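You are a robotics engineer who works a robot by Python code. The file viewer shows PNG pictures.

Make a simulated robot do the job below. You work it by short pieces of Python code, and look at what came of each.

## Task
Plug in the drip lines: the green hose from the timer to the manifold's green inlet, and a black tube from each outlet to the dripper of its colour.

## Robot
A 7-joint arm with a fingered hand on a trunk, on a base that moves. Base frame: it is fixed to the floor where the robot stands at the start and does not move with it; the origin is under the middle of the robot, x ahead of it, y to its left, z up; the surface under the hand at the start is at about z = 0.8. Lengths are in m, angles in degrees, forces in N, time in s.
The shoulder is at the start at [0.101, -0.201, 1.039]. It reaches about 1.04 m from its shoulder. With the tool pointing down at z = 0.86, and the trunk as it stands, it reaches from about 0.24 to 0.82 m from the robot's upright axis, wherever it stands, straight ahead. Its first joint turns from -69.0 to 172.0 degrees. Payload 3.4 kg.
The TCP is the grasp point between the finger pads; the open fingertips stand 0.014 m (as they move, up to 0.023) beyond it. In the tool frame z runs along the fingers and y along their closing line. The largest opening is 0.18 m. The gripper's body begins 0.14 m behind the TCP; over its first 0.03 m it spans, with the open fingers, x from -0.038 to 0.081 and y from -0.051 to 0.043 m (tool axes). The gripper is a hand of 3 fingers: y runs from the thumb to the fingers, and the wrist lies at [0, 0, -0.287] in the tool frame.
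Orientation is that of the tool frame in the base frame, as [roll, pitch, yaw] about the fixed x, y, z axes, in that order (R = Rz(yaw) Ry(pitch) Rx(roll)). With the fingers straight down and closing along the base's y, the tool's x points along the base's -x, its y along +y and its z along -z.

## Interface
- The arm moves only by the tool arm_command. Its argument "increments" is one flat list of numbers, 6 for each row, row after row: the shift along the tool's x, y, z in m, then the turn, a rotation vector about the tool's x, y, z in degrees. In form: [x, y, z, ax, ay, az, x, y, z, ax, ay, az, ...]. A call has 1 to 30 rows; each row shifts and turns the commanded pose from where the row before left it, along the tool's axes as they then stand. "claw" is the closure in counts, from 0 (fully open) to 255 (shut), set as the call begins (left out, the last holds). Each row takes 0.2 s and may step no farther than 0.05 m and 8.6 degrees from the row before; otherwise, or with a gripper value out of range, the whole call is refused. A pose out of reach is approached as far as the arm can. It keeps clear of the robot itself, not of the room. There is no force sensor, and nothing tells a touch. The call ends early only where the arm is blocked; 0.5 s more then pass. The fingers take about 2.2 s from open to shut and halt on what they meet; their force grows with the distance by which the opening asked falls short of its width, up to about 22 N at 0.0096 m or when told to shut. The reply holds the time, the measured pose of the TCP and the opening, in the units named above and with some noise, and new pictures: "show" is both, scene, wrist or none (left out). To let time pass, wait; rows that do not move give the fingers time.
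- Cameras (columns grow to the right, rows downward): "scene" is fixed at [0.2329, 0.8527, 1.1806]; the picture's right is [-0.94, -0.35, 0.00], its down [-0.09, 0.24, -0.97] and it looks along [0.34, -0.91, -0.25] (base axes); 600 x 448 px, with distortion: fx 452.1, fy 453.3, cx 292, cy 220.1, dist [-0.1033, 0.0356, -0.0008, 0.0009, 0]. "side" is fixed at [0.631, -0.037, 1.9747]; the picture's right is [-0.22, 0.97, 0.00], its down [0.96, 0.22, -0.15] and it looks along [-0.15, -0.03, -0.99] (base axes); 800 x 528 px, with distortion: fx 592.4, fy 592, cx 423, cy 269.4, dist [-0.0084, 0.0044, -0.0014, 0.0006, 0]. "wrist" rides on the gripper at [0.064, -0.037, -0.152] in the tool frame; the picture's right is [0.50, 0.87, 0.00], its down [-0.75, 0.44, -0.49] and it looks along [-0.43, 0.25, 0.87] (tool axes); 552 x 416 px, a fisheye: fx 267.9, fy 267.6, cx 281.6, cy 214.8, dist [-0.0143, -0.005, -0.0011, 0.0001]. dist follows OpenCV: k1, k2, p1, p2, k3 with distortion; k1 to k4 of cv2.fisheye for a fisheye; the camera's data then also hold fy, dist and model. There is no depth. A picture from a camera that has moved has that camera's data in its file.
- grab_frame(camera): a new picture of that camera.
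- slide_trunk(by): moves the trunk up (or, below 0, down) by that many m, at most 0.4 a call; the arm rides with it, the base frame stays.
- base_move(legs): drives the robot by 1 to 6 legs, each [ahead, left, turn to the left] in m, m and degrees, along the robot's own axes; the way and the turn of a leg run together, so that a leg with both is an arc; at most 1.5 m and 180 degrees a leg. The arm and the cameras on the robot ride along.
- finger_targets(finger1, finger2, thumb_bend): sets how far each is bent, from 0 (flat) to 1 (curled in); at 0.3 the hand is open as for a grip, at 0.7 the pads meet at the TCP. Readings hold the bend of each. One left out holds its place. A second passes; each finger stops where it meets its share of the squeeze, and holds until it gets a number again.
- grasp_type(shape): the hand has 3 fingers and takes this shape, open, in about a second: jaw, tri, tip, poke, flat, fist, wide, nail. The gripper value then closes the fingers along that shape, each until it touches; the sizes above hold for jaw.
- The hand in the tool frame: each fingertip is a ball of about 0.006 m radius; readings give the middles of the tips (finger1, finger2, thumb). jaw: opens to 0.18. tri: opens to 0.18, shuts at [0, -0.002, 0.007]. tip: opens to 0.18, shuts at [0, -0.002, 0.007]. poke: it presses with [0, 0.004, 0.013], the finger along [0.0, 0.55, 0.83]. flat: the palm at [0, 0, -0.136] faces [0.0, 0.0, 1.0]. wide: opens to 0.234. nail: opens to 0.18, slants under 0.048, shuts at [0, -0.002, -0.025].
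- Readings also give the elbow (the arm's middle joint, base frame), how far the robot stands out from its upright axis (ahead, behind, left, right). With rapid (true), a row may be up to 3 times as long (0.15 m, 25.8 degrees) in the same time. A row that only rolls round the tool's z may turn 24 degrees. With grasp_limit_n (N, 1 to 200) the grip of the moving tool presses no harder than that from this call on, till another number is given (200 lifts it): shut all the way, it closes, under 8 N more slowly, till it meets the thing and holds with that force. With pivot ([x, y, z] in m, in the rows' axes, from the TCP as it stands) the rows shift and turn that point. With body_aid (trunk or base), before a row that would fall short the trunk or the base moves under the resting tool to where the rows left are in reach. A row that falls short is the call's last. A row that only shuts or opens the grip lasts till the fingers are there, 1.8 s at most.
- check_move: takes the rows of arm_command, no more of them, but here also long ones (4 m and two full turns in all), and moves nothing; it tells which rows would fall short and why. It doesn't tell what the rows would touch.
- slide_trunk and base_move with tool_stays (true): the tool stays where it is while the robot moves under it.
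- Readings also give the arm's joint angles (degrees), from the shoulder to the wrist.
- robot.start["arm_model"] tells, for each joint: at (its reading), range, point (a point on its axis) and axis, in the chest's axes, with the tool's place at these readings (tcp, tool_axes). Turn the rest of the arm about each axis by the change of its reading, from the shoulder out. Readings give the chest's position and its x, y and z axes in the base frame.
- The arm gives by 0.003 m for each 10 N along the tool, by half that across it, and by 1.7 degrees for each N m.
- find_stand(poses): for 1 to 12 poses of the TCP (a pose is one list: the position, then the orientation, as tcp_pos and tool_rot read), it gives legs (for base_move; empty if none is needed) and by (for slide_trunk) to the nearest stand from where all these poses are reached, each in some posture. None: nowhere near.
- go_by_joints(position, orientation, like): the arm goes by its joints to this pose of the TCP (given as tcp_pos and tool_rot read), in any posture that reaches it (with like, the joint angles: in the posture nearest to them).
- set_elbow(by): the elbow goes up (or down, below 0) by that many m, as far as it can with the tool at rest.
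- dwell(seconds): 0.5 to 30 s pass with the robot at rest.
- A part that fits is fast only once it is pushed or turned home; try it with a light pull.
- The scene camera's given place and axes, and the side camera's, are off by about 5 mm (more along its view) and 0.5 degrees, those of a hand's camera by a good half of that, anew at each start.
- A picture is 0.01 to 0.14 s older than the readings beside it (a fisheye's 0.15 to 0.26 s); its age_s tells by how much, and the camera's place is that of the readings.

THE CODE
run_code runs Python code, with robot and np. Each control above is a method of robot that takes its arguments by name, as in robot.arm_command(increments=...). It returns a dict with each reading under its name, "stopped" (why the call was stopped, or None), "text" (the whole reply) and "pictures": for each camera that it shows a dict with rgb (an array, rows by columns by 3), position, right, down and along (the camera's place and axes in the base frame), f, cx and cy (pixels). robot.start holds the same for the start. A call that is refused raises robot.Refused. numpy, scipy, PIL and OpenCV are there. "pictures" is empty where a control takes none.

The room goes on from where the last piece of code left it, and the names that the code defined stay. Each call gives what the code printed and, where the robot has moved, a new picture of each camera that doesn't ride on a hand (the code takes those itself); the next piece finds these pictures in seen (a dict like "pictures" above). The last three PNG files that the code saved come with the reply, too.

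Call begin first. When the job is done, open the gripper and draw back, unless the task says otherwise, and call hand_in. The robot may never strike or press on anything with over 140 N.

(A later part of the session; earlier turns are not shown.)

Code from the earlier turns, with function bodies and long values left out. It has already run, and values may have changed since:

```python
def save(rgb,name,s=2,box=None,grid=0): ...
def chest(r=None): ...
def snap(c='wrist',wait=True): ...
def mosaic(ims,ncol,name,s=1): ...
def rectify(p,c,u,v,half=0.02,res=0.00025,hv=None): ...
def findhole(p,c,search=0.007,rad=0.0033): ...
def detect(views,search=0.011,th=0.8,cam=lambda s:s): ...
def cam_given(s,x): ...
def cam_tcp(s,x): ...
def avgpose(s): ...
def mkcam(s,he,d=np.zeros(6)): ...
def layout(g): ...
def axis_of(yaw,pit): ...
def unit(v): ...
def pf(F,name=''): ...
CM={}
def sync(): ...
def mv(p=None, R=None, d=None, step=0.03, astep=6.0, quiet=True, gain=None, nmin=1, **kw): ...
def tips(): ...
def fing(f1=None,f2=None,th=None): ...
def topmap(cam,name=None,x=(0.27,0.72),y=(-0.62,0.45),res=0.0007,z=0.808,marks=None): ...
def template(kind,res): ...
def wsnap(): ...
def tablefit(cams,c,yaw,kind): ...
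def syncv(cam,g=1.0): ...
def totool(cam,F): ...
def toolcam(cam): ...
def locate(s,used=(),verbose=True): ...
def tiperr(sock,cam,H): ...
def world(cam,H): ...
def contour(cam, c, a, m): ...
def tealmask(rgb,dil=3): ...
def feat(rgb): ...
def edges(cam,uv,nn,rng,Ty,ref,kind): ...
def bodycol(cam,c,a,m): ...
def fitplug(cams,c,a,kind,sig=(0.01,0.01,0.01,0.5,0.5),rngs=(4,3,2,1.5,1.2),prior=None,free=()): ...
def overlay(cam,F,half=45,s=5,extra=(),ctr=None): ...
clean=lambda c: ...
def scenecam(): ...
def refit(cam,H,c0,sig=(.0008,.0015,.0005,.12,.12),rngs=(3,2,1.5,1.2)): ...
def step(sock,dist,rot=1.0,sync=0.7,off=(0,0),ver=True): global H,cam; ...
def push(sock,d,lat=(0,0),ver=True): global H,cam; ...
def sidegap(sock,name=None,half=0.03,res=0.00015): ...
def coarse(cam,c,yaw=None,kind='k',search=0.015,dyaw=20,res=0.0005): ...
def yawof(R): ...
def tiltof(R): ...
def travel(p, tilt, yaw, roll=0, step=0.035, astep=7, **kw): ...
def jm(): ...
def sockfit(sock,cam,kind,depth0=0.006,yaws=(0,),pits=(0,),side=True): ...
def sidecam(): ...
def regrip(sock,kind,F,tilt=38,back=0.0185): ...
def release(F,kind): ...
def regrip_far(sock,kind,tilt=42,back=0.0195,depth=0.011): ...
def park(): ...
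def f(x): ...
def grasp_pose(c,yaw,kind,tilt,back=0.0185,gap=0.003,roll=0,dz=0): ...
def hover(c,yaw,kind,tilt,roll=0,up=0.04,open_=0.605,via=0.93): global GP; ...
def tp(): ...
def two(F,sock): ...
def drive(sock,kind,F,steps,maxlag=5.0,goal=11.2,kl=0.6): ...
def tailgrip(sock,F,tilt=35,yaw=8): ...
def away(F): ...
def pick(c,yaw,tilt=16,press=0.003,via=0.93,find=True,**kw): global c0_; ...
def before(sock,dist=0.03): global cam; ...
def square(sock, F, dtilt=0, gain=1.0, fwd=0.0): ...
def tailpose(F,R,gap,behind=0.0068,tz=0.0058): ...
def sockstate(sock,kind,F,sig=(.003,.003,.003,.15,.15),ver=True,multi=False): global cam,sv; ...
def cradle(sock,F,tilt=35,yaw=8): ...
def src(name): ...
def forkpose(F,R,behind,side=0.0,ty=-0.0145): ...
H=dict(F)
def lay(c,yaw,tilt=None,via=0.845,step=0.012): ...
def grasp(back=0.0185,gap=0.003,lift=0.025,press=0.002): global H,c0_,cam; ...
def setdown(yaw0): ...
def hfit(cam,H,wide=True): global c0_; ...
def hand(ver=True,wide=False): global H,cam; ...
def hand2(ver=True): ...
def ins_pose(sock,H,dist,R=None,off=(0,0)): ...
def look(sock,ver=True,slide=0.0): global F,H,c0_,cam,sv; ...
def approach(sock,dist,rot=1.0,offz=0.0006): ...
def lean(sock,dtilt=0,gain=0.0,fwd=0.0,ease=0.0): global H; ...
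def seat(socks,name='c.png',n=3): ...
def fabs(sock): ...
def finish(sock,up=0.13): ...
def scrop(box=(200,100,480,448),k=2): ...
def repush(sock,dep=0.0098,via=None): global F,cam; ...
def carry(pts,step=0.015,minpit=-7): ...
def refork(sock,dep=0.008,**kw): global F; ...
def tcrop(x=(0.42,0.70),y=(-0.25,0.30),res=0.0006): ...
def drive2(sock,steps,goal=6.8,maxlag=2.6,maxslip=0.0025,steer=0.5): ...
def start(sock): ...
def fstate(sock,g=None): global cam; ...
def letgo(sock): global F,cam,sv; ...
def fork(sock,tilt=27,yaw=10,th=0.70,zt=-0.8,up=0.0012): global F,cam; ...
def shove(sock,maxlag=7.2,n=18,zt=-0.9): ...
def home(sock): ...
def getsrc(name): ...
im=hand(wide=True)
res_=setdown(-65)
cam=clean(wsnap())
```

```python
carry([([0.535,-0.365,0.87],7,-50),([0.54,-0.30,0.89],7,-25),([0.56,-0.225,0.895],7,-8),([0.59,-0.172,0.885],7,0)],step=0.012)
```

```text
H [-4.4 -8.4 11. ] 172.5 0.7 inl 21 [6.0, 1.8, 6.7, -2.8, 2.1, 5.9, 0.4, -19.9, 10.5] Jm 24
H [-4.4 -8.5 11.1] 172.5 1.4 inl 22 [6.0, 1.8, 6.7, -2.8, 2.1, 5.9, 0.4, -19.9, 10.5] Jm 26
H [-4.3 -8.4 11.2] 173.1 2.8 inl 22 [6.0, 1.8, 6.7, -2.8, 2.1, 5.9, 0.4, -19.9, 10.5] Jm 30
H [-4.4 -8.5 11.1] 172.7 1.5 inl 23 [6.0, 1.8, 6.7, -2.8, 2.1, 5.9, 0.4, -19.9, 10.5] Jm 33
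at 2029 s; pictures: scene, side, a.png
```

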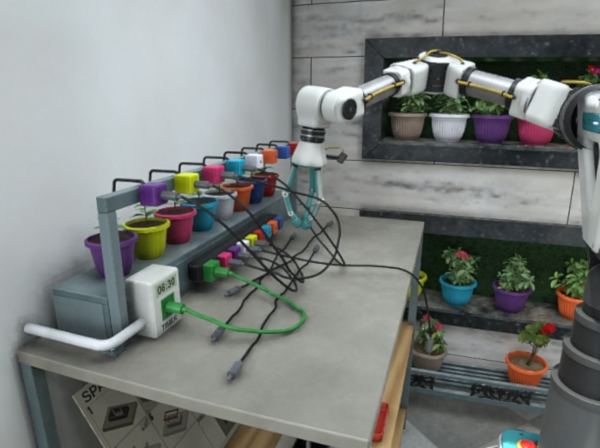

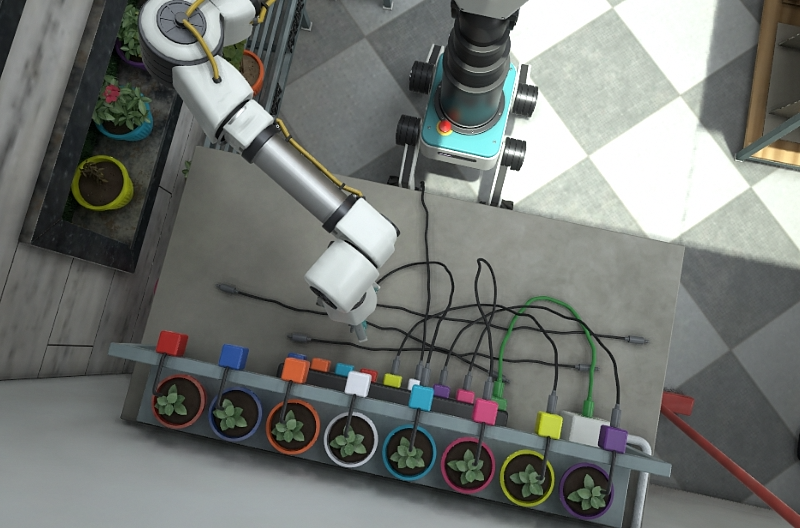

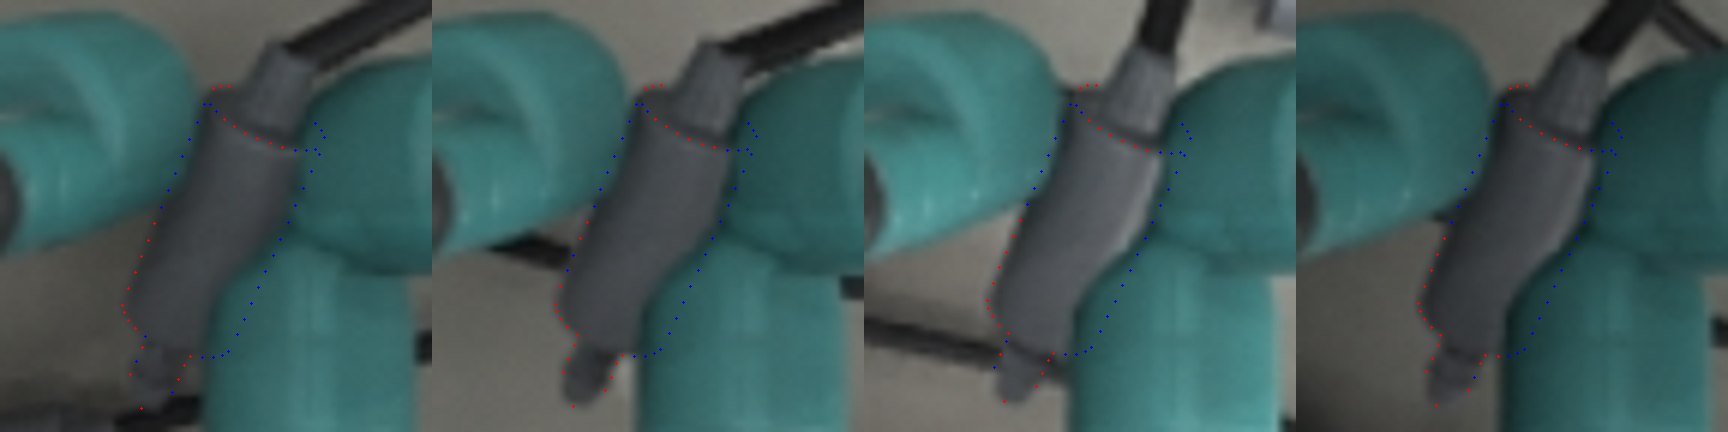

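```python
MINT=7
before('m_cyan'); start('m_cyan')
```

```text
H [-4.2 -8.5 10.8] 172.7 1.9 inl 23 [6.0, 1.8, 6.7, -2.8, 2.1, 5.9, 0.4, -19.9, 10.5] Jm 33
H [-4.3 -8.4 10.9] 172.4 1.3 inl 18 [6.0, 1.8, 6.7, -2.8, 2.1, 5.9, 0.4, -19.9, 10.5] Jm 32
before (array([-29.4268,   0.7037,  -0.0324]), array([0.8068, 5.7363])) 2
H [-4.2 -8.  11. ] 173.5 2.4 inl 16 tip [-12.1  -1.1  -0.3] ang [-1.3  4.5] lag [-0.  -0.8 -0.2] n 1 tilt 7
H [-4.5 -8.8 10.8] 172.9 0.3 inl 20 tip [-4.6 -0.7  1.3] ang [-0.2  6.5] lag [ 0.3 -0.1 -0.5] n 2 tilt 7
H [-4.4 -8.9 10.8] 173.3 1.4 inl 20 tip [-3.5 -0.1 -0.2] ang [-0.6  5.5] lag [-0.3  0.2 -0.2] n 2 tilt 7
corr [1.4 0.2 0.7]
H [-4.4 -8.6 11. ] 174.7 1.7 inl 17 tip [ 0.9 -0.  -0.1] ang [-2.1  5.2] lag [-0.2  0.4 -0.4] n 2 tilt 7
H [-4.9 -7.7 10.9] 177.4 -0.2 inl 17 tip [ 3.  -0.5  1.1] ang [-4.8  7.1] lag [-0.5  0.2 -0.2] n 2 tilt 7
H [-4.3 -8.1 11. ] 174.3 0.9 inl 19 tip [ 3.1 -0.5  1.3] ang [-1.6  5.9] lag [-0.9  0.  -0.5] n 2 tilt 7
H [-3.9 -8.  11. ] 173.8 2.4 inl 18 tip [ 4.2 -0.4  1.2] ang [-1.1  4.3] lag [-1.4 -0.1 -0.5] n 2 tilt 7
H [-3.5 -8.3 10.8] 173.7 4.8 inl 18 tip [ 5.6 -0.7  1. ] ang [-1.1  2. ] lag [-1.1 -0.1 -0.1] n 2 tilt 7
H [-3.2 -8.5 11.3] 173.0 4.9 inl 16 tip [ 6.5 -0.7  0.4] ang [-0.4  1.8] lag [-1.5 -0.2 -0.1] n 2 tilt 7
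H [-2.9 -8.8 11.4] 172.7 4.9 inl 18 tip [ 7.  -0.8  0.2] ang [-0.1  1.7] lag [-2.2 -0.2 -0.1] n 2 tilt 7
at 2057 s; pictures: scene, side, a.png
```

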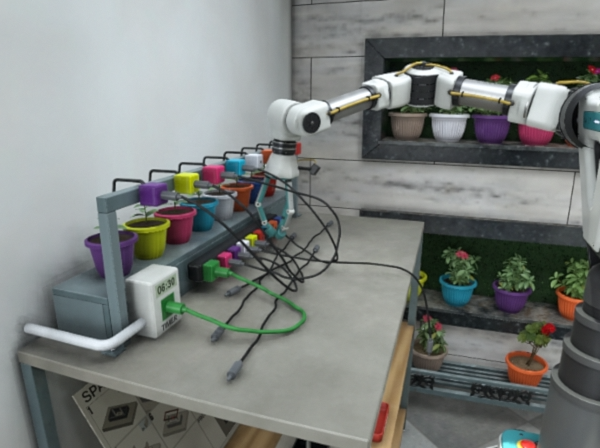

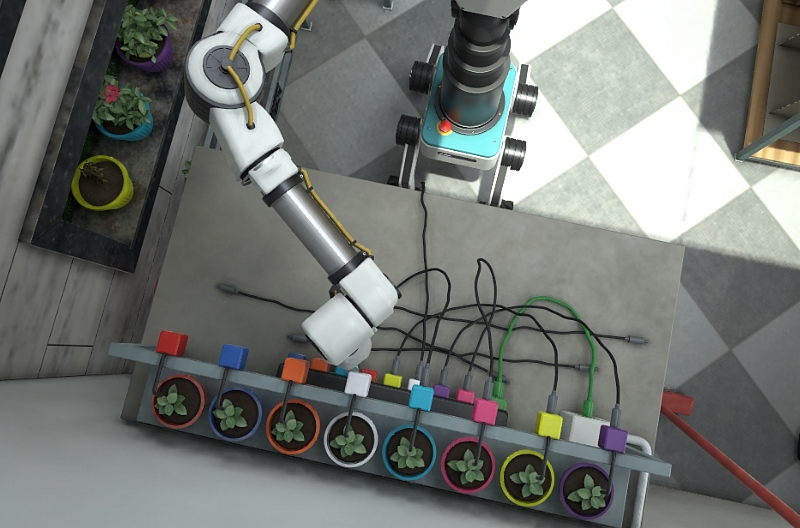

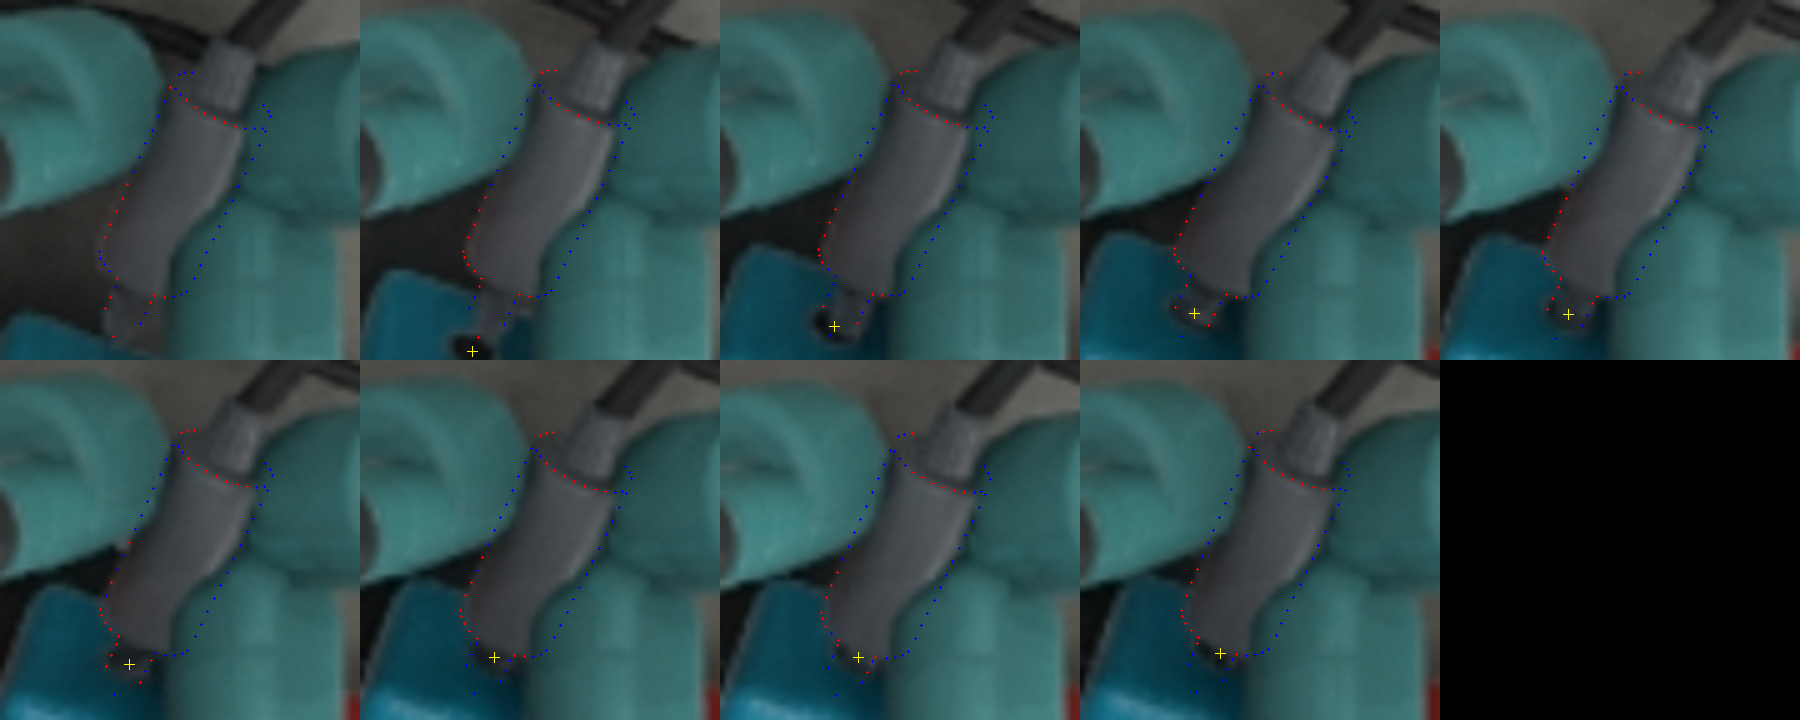

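```python
home('m_cyan')
```

```text
tip [7.1 0.3 0.9] ang [1.2 3.6] inl 34 lag [-1.  -0.3  0.1] n 1 fing [[-41, 17, -6], [-25, 13, 3], [-22, -15, -2]]
fork middle [-41.3   1.4  -1.5] half 6.7 lag [0.3 0.3 0.8]
fork middle [-41.4   0.5  -1.5] half 6.7 lag [-0.8  0.4  0.3]
fork [-40.6  -0.2  -1.4] half 6.7 front -41.2 thumb -40.0 lag [-0.7  0.1 -0.1] n 1
fork [-40.2   0.5  -1.6] half 5.9 front -40.6 thumb -39.8 lag [-2.  -0.1 -0.5] n 1
fork [-38.4   1.5  -0.3] half 6.6 front -38.9 thumb -37.8 lag [-1.9  0.6 -0. ] n 2
fork [-37.2   0.8  -1. ] half 6.1 front -38.8 thumb -35.5 lag [-2.4  0.8  0.3] n 2
fork [-36.8   1.7  -0.7] half 6.4 front -37.8 thumb -35.8 lag [-3.8  0.8  0.4] n 2
fork [-36.3   1.1  -1.1] half 6.4 front -37.4 thumb -35.3 lag [-5.3  0.8  0.1] n 2
fork [-31.9   0.9  -2.1] half 6.4 front -32.9 thumb -30.9 lag [-2.4  1.1 -1. ] n 3
fork [-31.5   0.6  -2.1] half 6.4 front -32.6 thumb -30.5 lag [-4.   1.2 -1.5] n 3
fork [-30.9   0.6  -2.9] half 6.2 front -32.5 thumb -29.3 lag [-4.9  1.6 -2.4] n 3
fork [-30.5  -0.   -3.4] half 6.2 front -32.0 thumb -28.9 lag [-6.4  1.  -2.9] n 3
at 2090 s; pictures: scene, side, c.png, b.png, a.png
```

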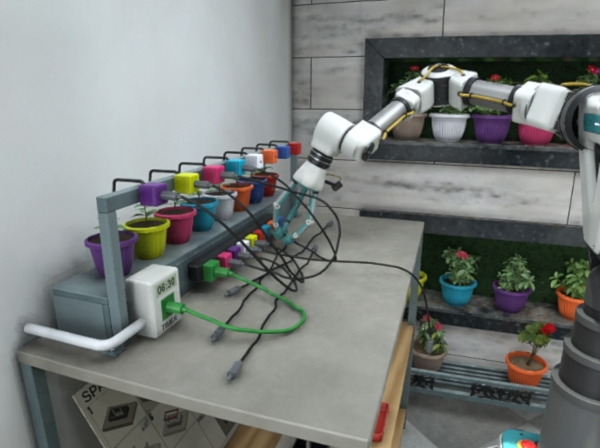

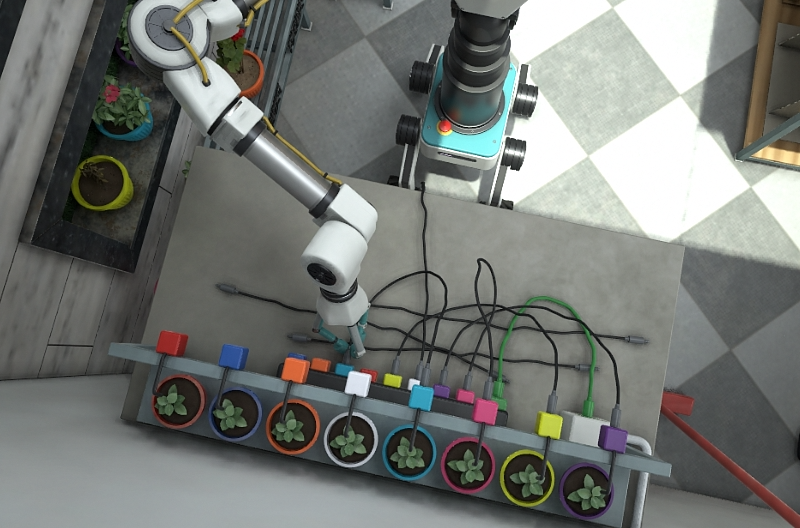

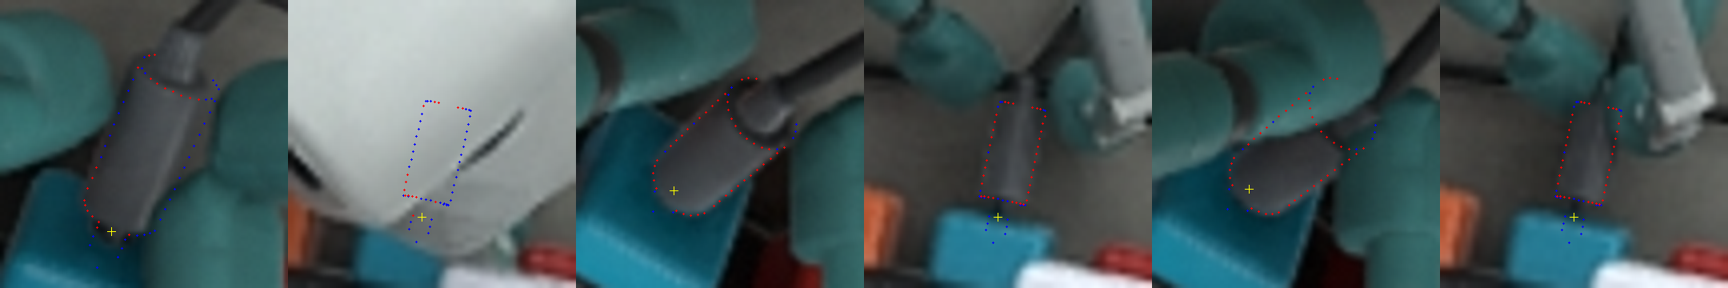

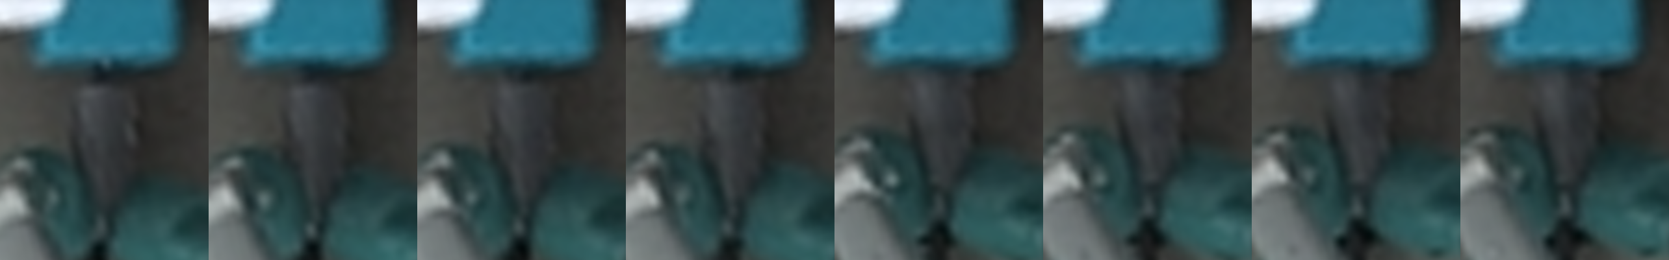

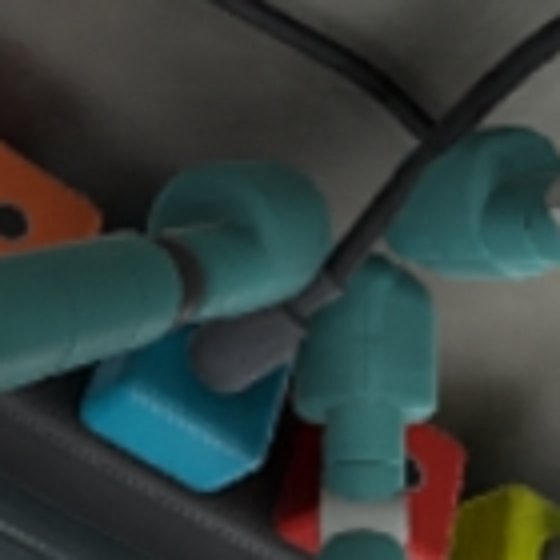

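```python
finish('m_cyan')
travel([0.56,-0.26,0.95],10,0)
travel([0.50,-0.42,1.02],5,0)
seat(['m_cyan','m_white','d_cyan'],'c.png')
topmap(sidecam(),'b.png')
```

```text
m_cyan tail end 35.4 (contrast 46)
m_cyan tail end 35.8 (contrast 65)
m_white tail end 36.1 (contrast 52)
d_cyan tail end 36.0 (contrast 67)
at 2101 s; pictures: scene, side, c.png, b.png
```

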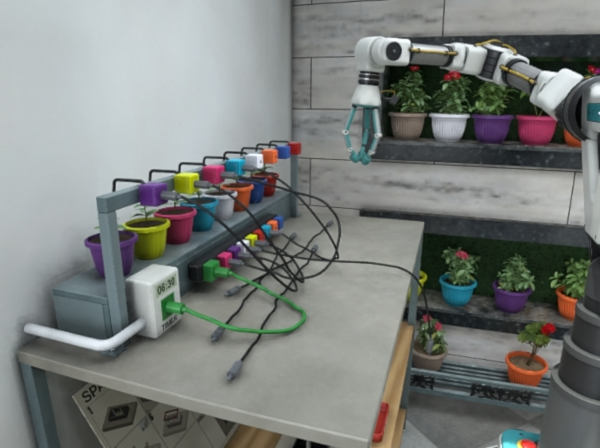

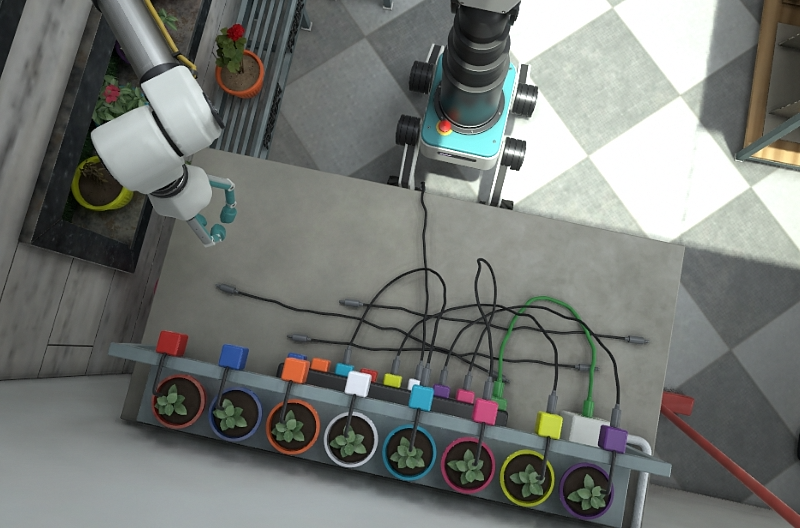

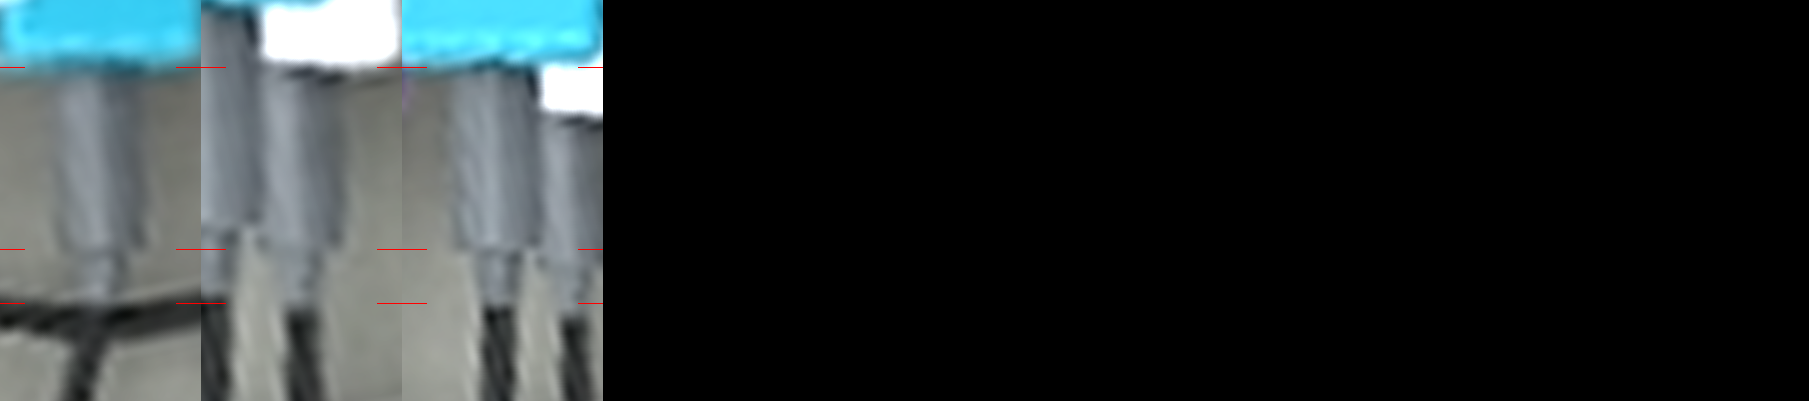

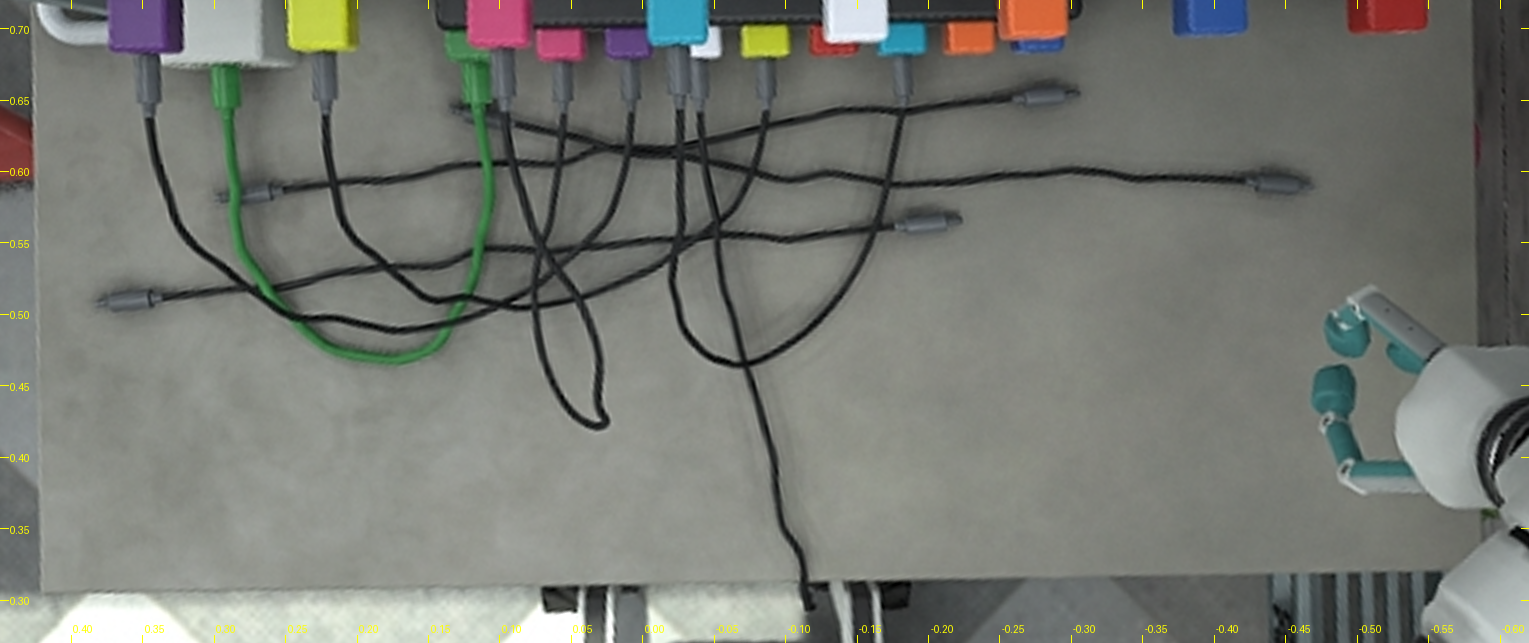

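```python
travel([0.54,-0.30,0.97],7,-86)
pick([0.565,-0.20],-86,tilt=7,roll=-8,press=0.003,via=0.90,find=False)
```

```text
hover c [ 0.5626 -0.1993  0.8055] yaw -83.5 pit 0.1 sd [0.07 0.13 0.2 ] [0.3 0.5] inl 39
score 0.092 shift [-2.4  0.7 -0. ] J (array([ 108. ,   17.5, -118.5,   76.7,  109.8,  -80.6,   48.1]), np.float64(28.5)) elbow [0.3284, -0.3606, 1.2531]
down lag [ 0.1  0.7 -0.6]
in tool [ -4.9 -11.4  12.9] [-0.987 -0.095  0.132] inl 23 tips [4.2, 3.6, 6.1, -4.6, 0.9, 6.1, -0.1, -28.9, 6.8]
press lag [0.3 1.8 1.4] [3.7, 2.1, 5.9, -6.1, 1.4, 5.8, -0.1, -28.9, 6.8]
closed lag [0.7 2.3 2. ] [5.1, 0.7, 6.1, -4.7, 1.1, 6.1, 0.0, -20.4, 10.4]
closed c [-0.0066 -0.009   0.011 ] yaw -177.8 pit 1.9 sd [0.41 0.17 0.84] [0.5 0.8] inl 22
lag [0.7 2.3 2. ] tips [5.1, 0.7, 6.1, -4.7, 1.1, 6.1, 0.0, -20.4, 10.4]
H [-6.4 -6.7 10.9] 183.4 -1.7 inl 26 [5.0, 4.9, 5.4, -3.0, 4.6, 6.2, 0.5, -18.0, 10.3] Jm 30
span 22.8
at 2125 s; pictures: scene, side, a.png
```

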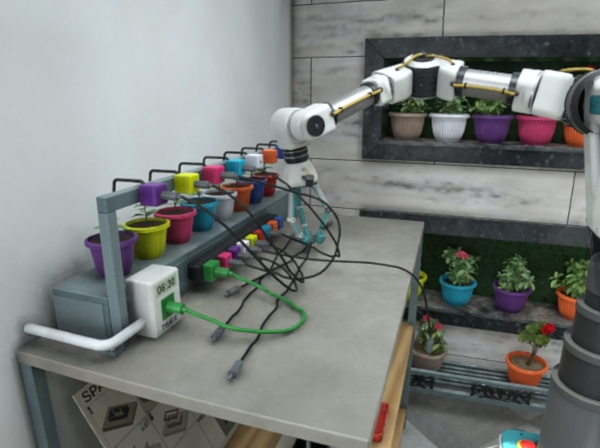

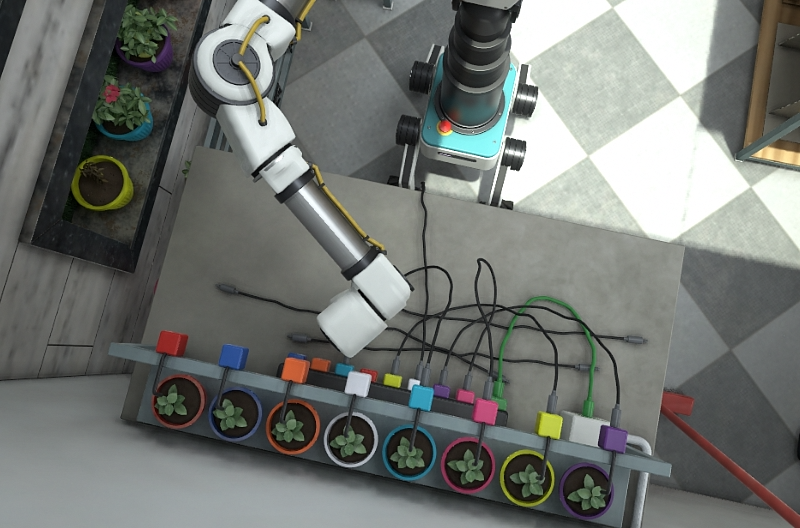

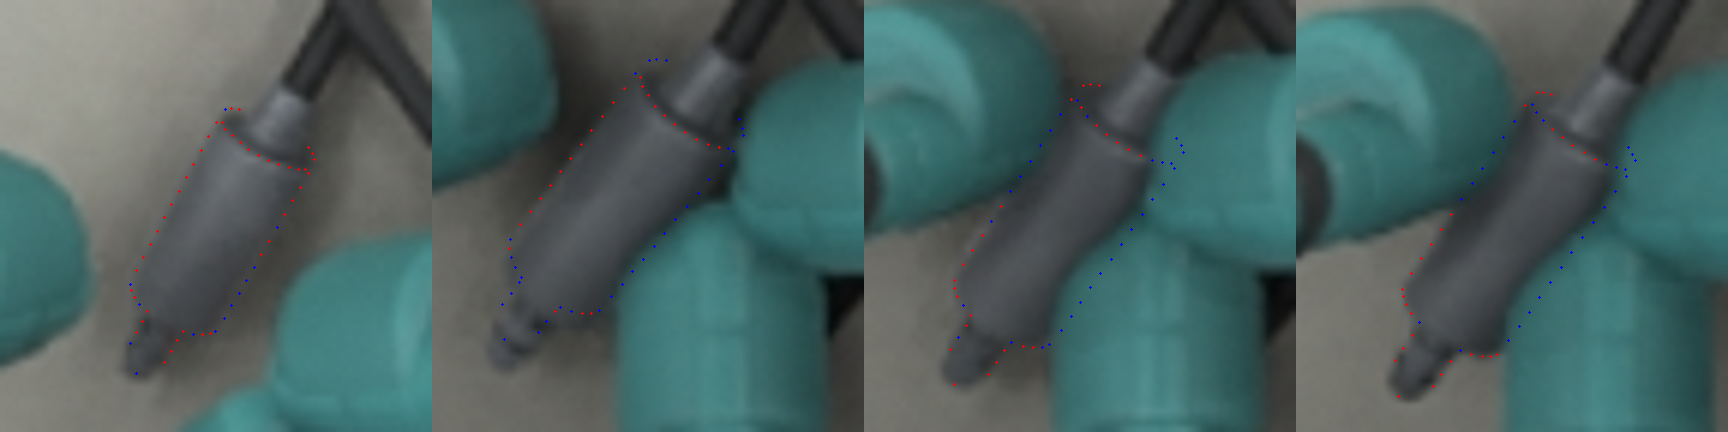

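```python
ims=[]
for y in (-0.25,-0.30,-0.345,-0.385,-0.42):
    travel([0.585,y,0.838],7,-86,step=0.012); hand(); ims.append(tcrop(x=(0.42,0.70),y=(-0.05,0.42),res=0.0008))
mosaic(ims,3,'b.png')
```

```text
H [-6.5 -6.4 11.1] 184.1 -2.0 inl 24 [5.0, 4.9, 5.4, -3.0, 4.6, 6.2, 0.5, -18.0, 10.3] Jm 26
H [-6.4 -6.6 10.7] 183.1 -1.7 inl 21 [5.0, 4.9, 5.4, -3.0, 4.6, 6.2, 0.5, -18.0, 10.3] Jm 24
H [-6.5 -6.2 10.8] 184.5 -1.8 inl 22 [5.0, 4.9, 5.4, -3.0, 4.6, 6.2, 0.5, -18.0, 10.3] Jm 24
H [-6.6 -6.  10.8] 185.2 -1.5 inl 17 [5.0, 4.9, 5.4, -3.0, 4.6, 6.2, 0.5, -18.0, 10.3] Jm 22
H [-6.4 -6.7 10.9] 182.7 -1.8 inl 21 [5.0, 4.9, 5.4, -3.0, 4.6, 6.2, 0.5, -18.0, 10.3] Jm 24
at 2136 s; pictures: scene, side, b.png
```

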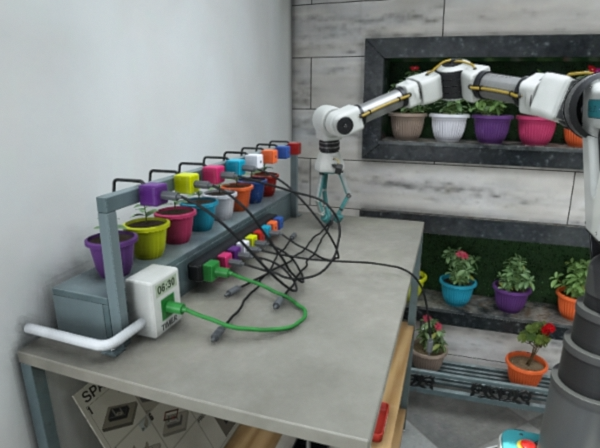

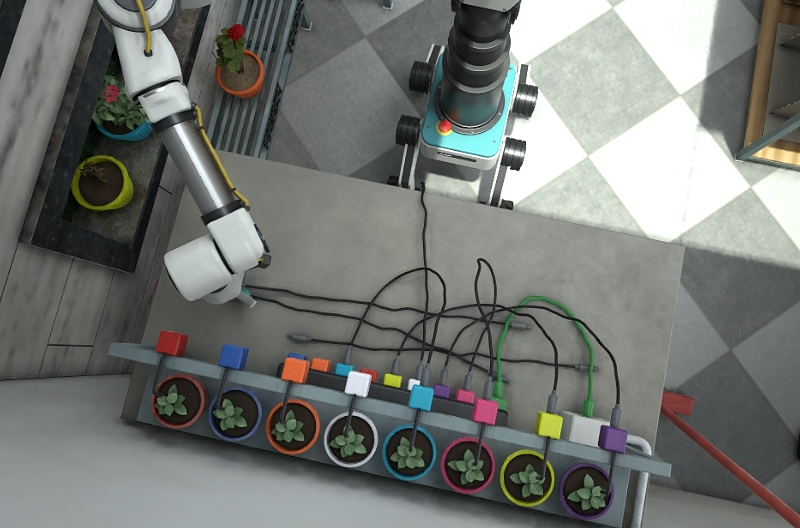

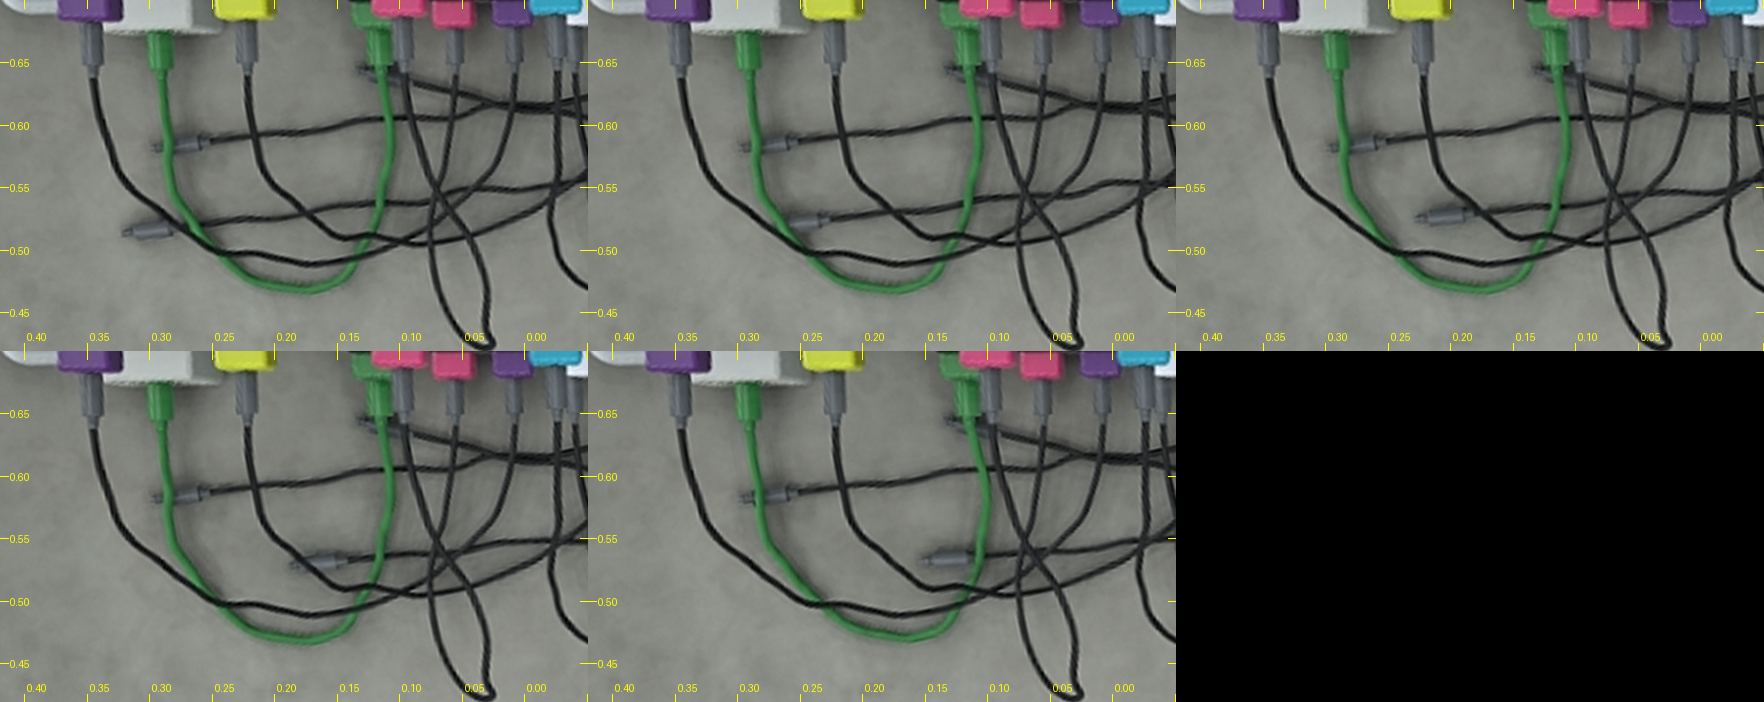

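```python
ims=[]
for y in (-0.435,-0.45,-0.465):
    travel([0.595,y,0.838],7,-86,step=0.006); hand(); ims.append(tcrop(x=(0.42,0.70),y=(-0.05,0.32),res=0.0006))
mosaic(ims,3,'b.png')
```

```text
H [-6.3 -6.7 11. ] 182.3 -1.7 inl 19 [5.0, 4.9, 5.4, -3.0, 4.6, 6.2, 0.5, -18.0, 10.3] Jm 25
H [-6.2 -6.6 11. ] 182.2 -1.7 inl 20 [6.1, 5.7, 5.3, -3.0, 4.6, 6.2, 0.5, -18.0, 10.3] Jm 25
H [-6.6 -6.  11.2] 183.9 -2.1 inl 20 [6.1, 5.7, 5.3, -3.0, 4.6, 6.2, 0.5, -18.0, 10.3] Jm 25
at 2142 s; pictures: scene, side, b.png
```

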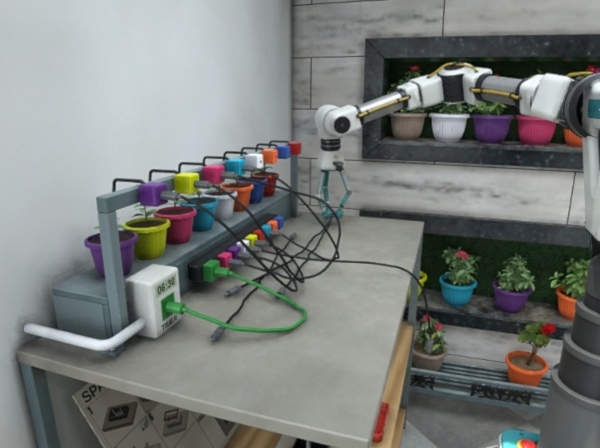

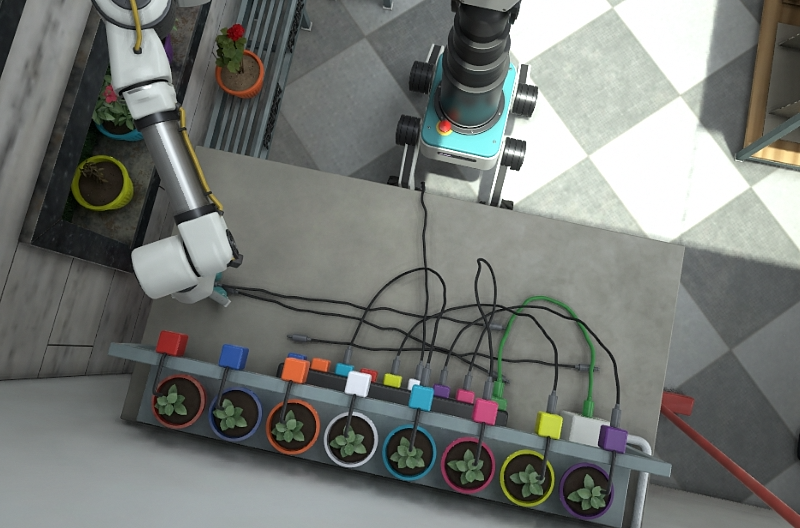

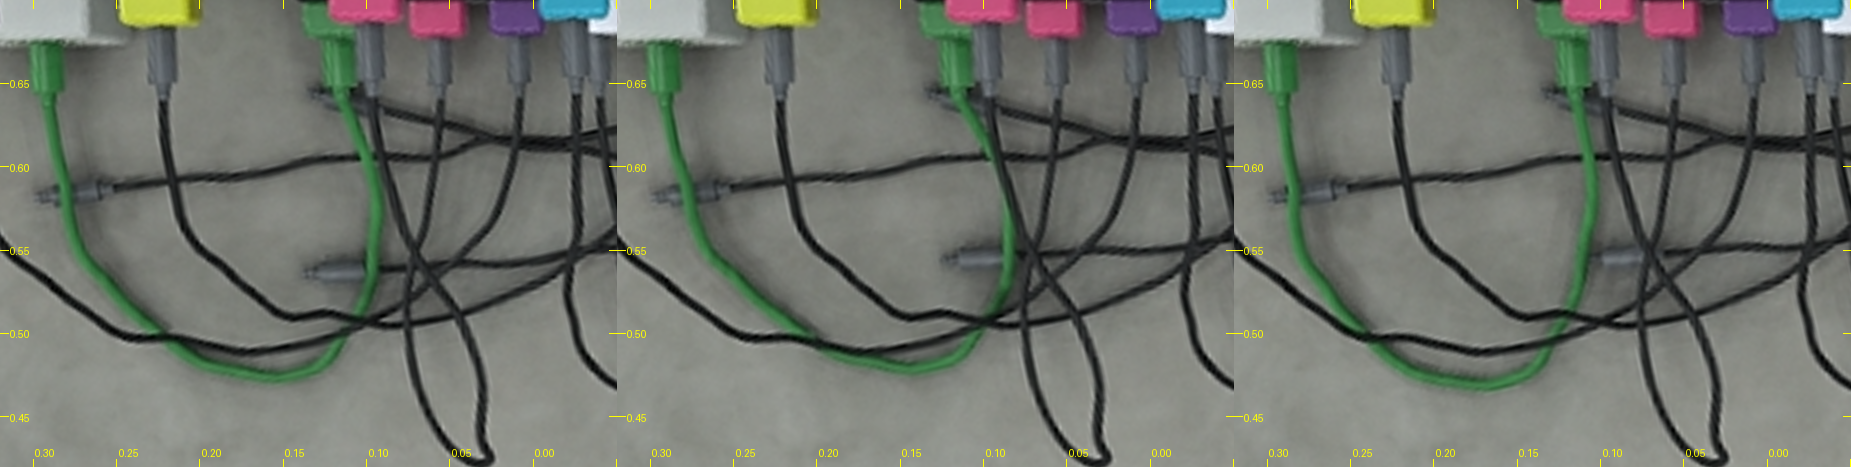

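```python
ims=[]
for p in ([0.59,-0.53,0.845],[0.57,-0.60,0.85],[0.54,-0.67,0.86]):
    travel(p,7,-86,step=0.012); hand(); ims.append(tcrop(x=(0.42,0.70),y=(-0.3,0.15),res=0.0008))
travel([0.50,-0.675,1.0],12,-80,step=0.015); hand(); ims.append(tcrop(x=(0.42,0.70),y=(-0.3,0.15),res=0.0008))
mosaic(ims,2,'b.png')
```

```text
H [-6.6 -6.5 11.3] 182.3 -2.8 inl 24 [6.1, 5.7, 5.3, -3.0, 4.6, 6.2, 0.5, -18.0, 10.3] Jm 26
H [-6.4 -6.5 11.2] 183.1 -2.7 inl 25 [6.1, 5.7, 5.3, -3.0, 4.6, 6.2, 0.5, -18.0, 10.3] Jm 25
H [-6.3 -6.7 10.9] 182.9 -3.0 inl 27 [6.1, 5.7, 5.3, -3.0, 4.6, 6.2, 0.5, -18.0, 10.3] Jm 26
H [-6.2 -6.8 10.7] 183.6 -4.5 inl 21 [6.1, 5.7, 5.3, -3.0, 4.6, 6.2, 0.5, -16.9, 10.1] Jm 22
at 2157 s; pictures: scene, side, b.png
```

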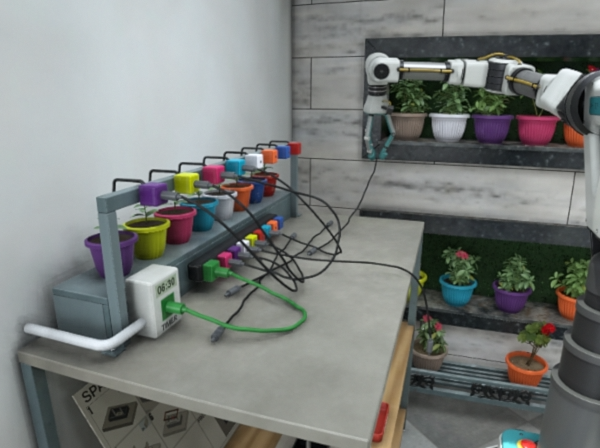

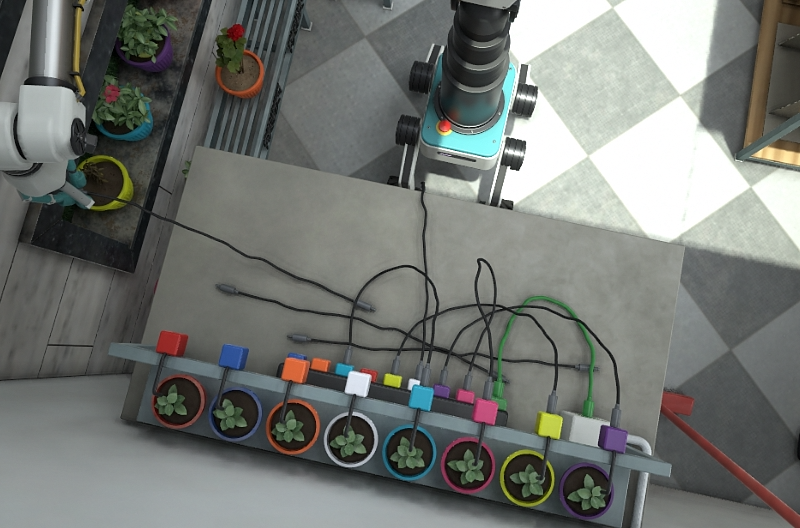

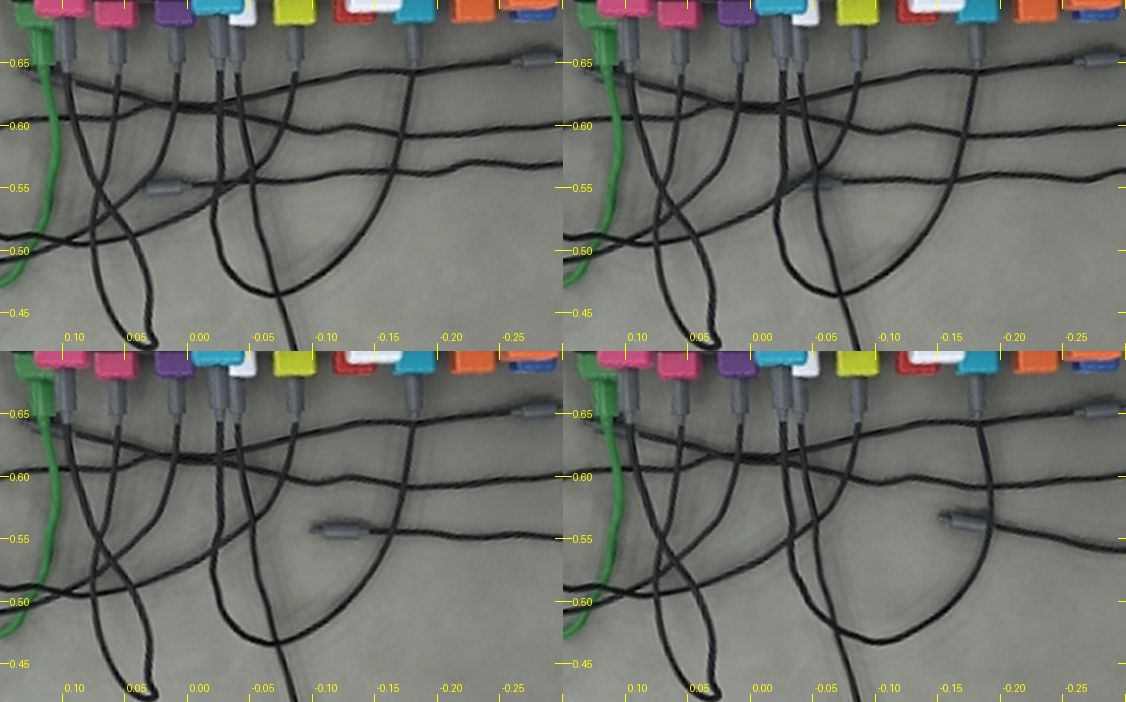

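```python
ims=[]
for p,t,yw in (([0.50,-0.668,1.045],15,-78),([0.50,-0.66,1.085],18,-75),([0.50,-0.65,1.125],21,-72)):
    travel(p,t,yw,step=0.008); hand(); ims.append(tcrop(x=(0.42,0.70),y=(-0.35,0.05),res=0.0007))
mosaic(ims,3,'b.png')
```

```text
H [-6.3 -6.7 10.6] 183.2 -4.8 inl 25 [6.1, 5.7, 5.3, -3.0, 4.6, 6.2, 0.5, -16.9, 10.1] Jm 18
H [-6.2 -6.7 10.5] 183.2 -5.0 inl 28 [6.1, 5.7, 5.3, -3.0, 4.6, 6.2, 0.5, -16.9, 10.1] Jm 15
H [-6.1 -6.7 10.4] 183.3 -4.9 inl 28 [6.1, 5.7, 5.3, -3.0, 4.6, 6.2, 0.5, -16.9, 10.1] Jm 12
at 2166 s; pictures: scene, side, b.png
```

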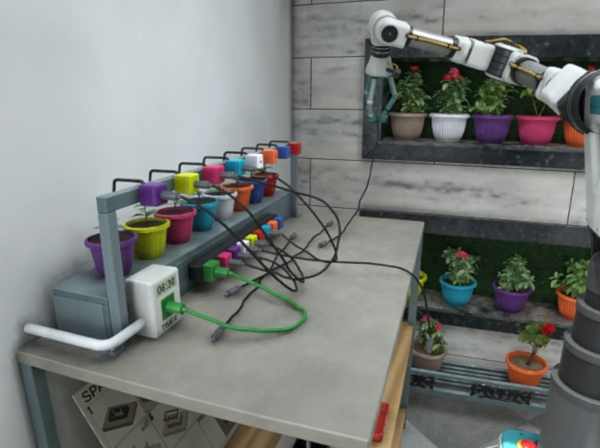

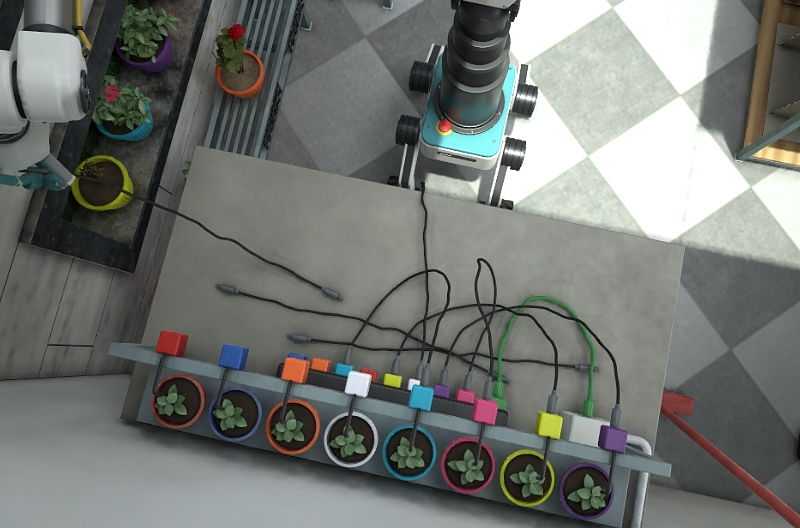

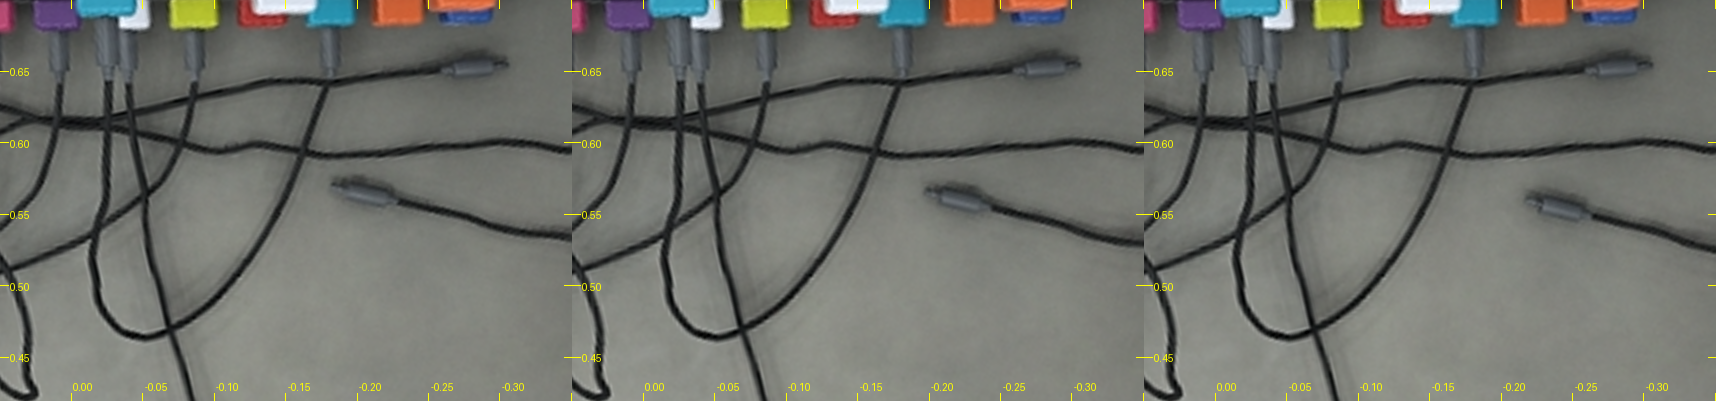

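```python
carry([([0.49,-0.585,1.17],25,-62),([0.50,-0.53,1.28],34,-45),([0.52,-0.50,1.385],44,-25)],step=0.015,minpit=-12)
save(scrop((200,0,520,330),2),'b.png',1)
```

```text
H [-6.2 -6.7 10.3] 183.2 -5.4 inl 26 [6.1, 5.7, 5.3, -3.0, 4.6, 6.2, 0.5, -16.9, 10.1] Jm 8
H [-6.2 -6.7 10.3] 183.2 -4.7 inl 28 [6.1, 5.7, 5.3, -3.0, 3.5, 5.5, 0.5, -16.9, 10.1] Jm 8
H [-6.1 -6.6 10.2] 182.4 -6.1 inl 28 [6.1, 5.7, 5.3, -3.0, 3.5, 5.5, 0.5, -16.9, 10.1] Jm 15
at 2180 s; pictures: scene, side, a.png, b.png
```

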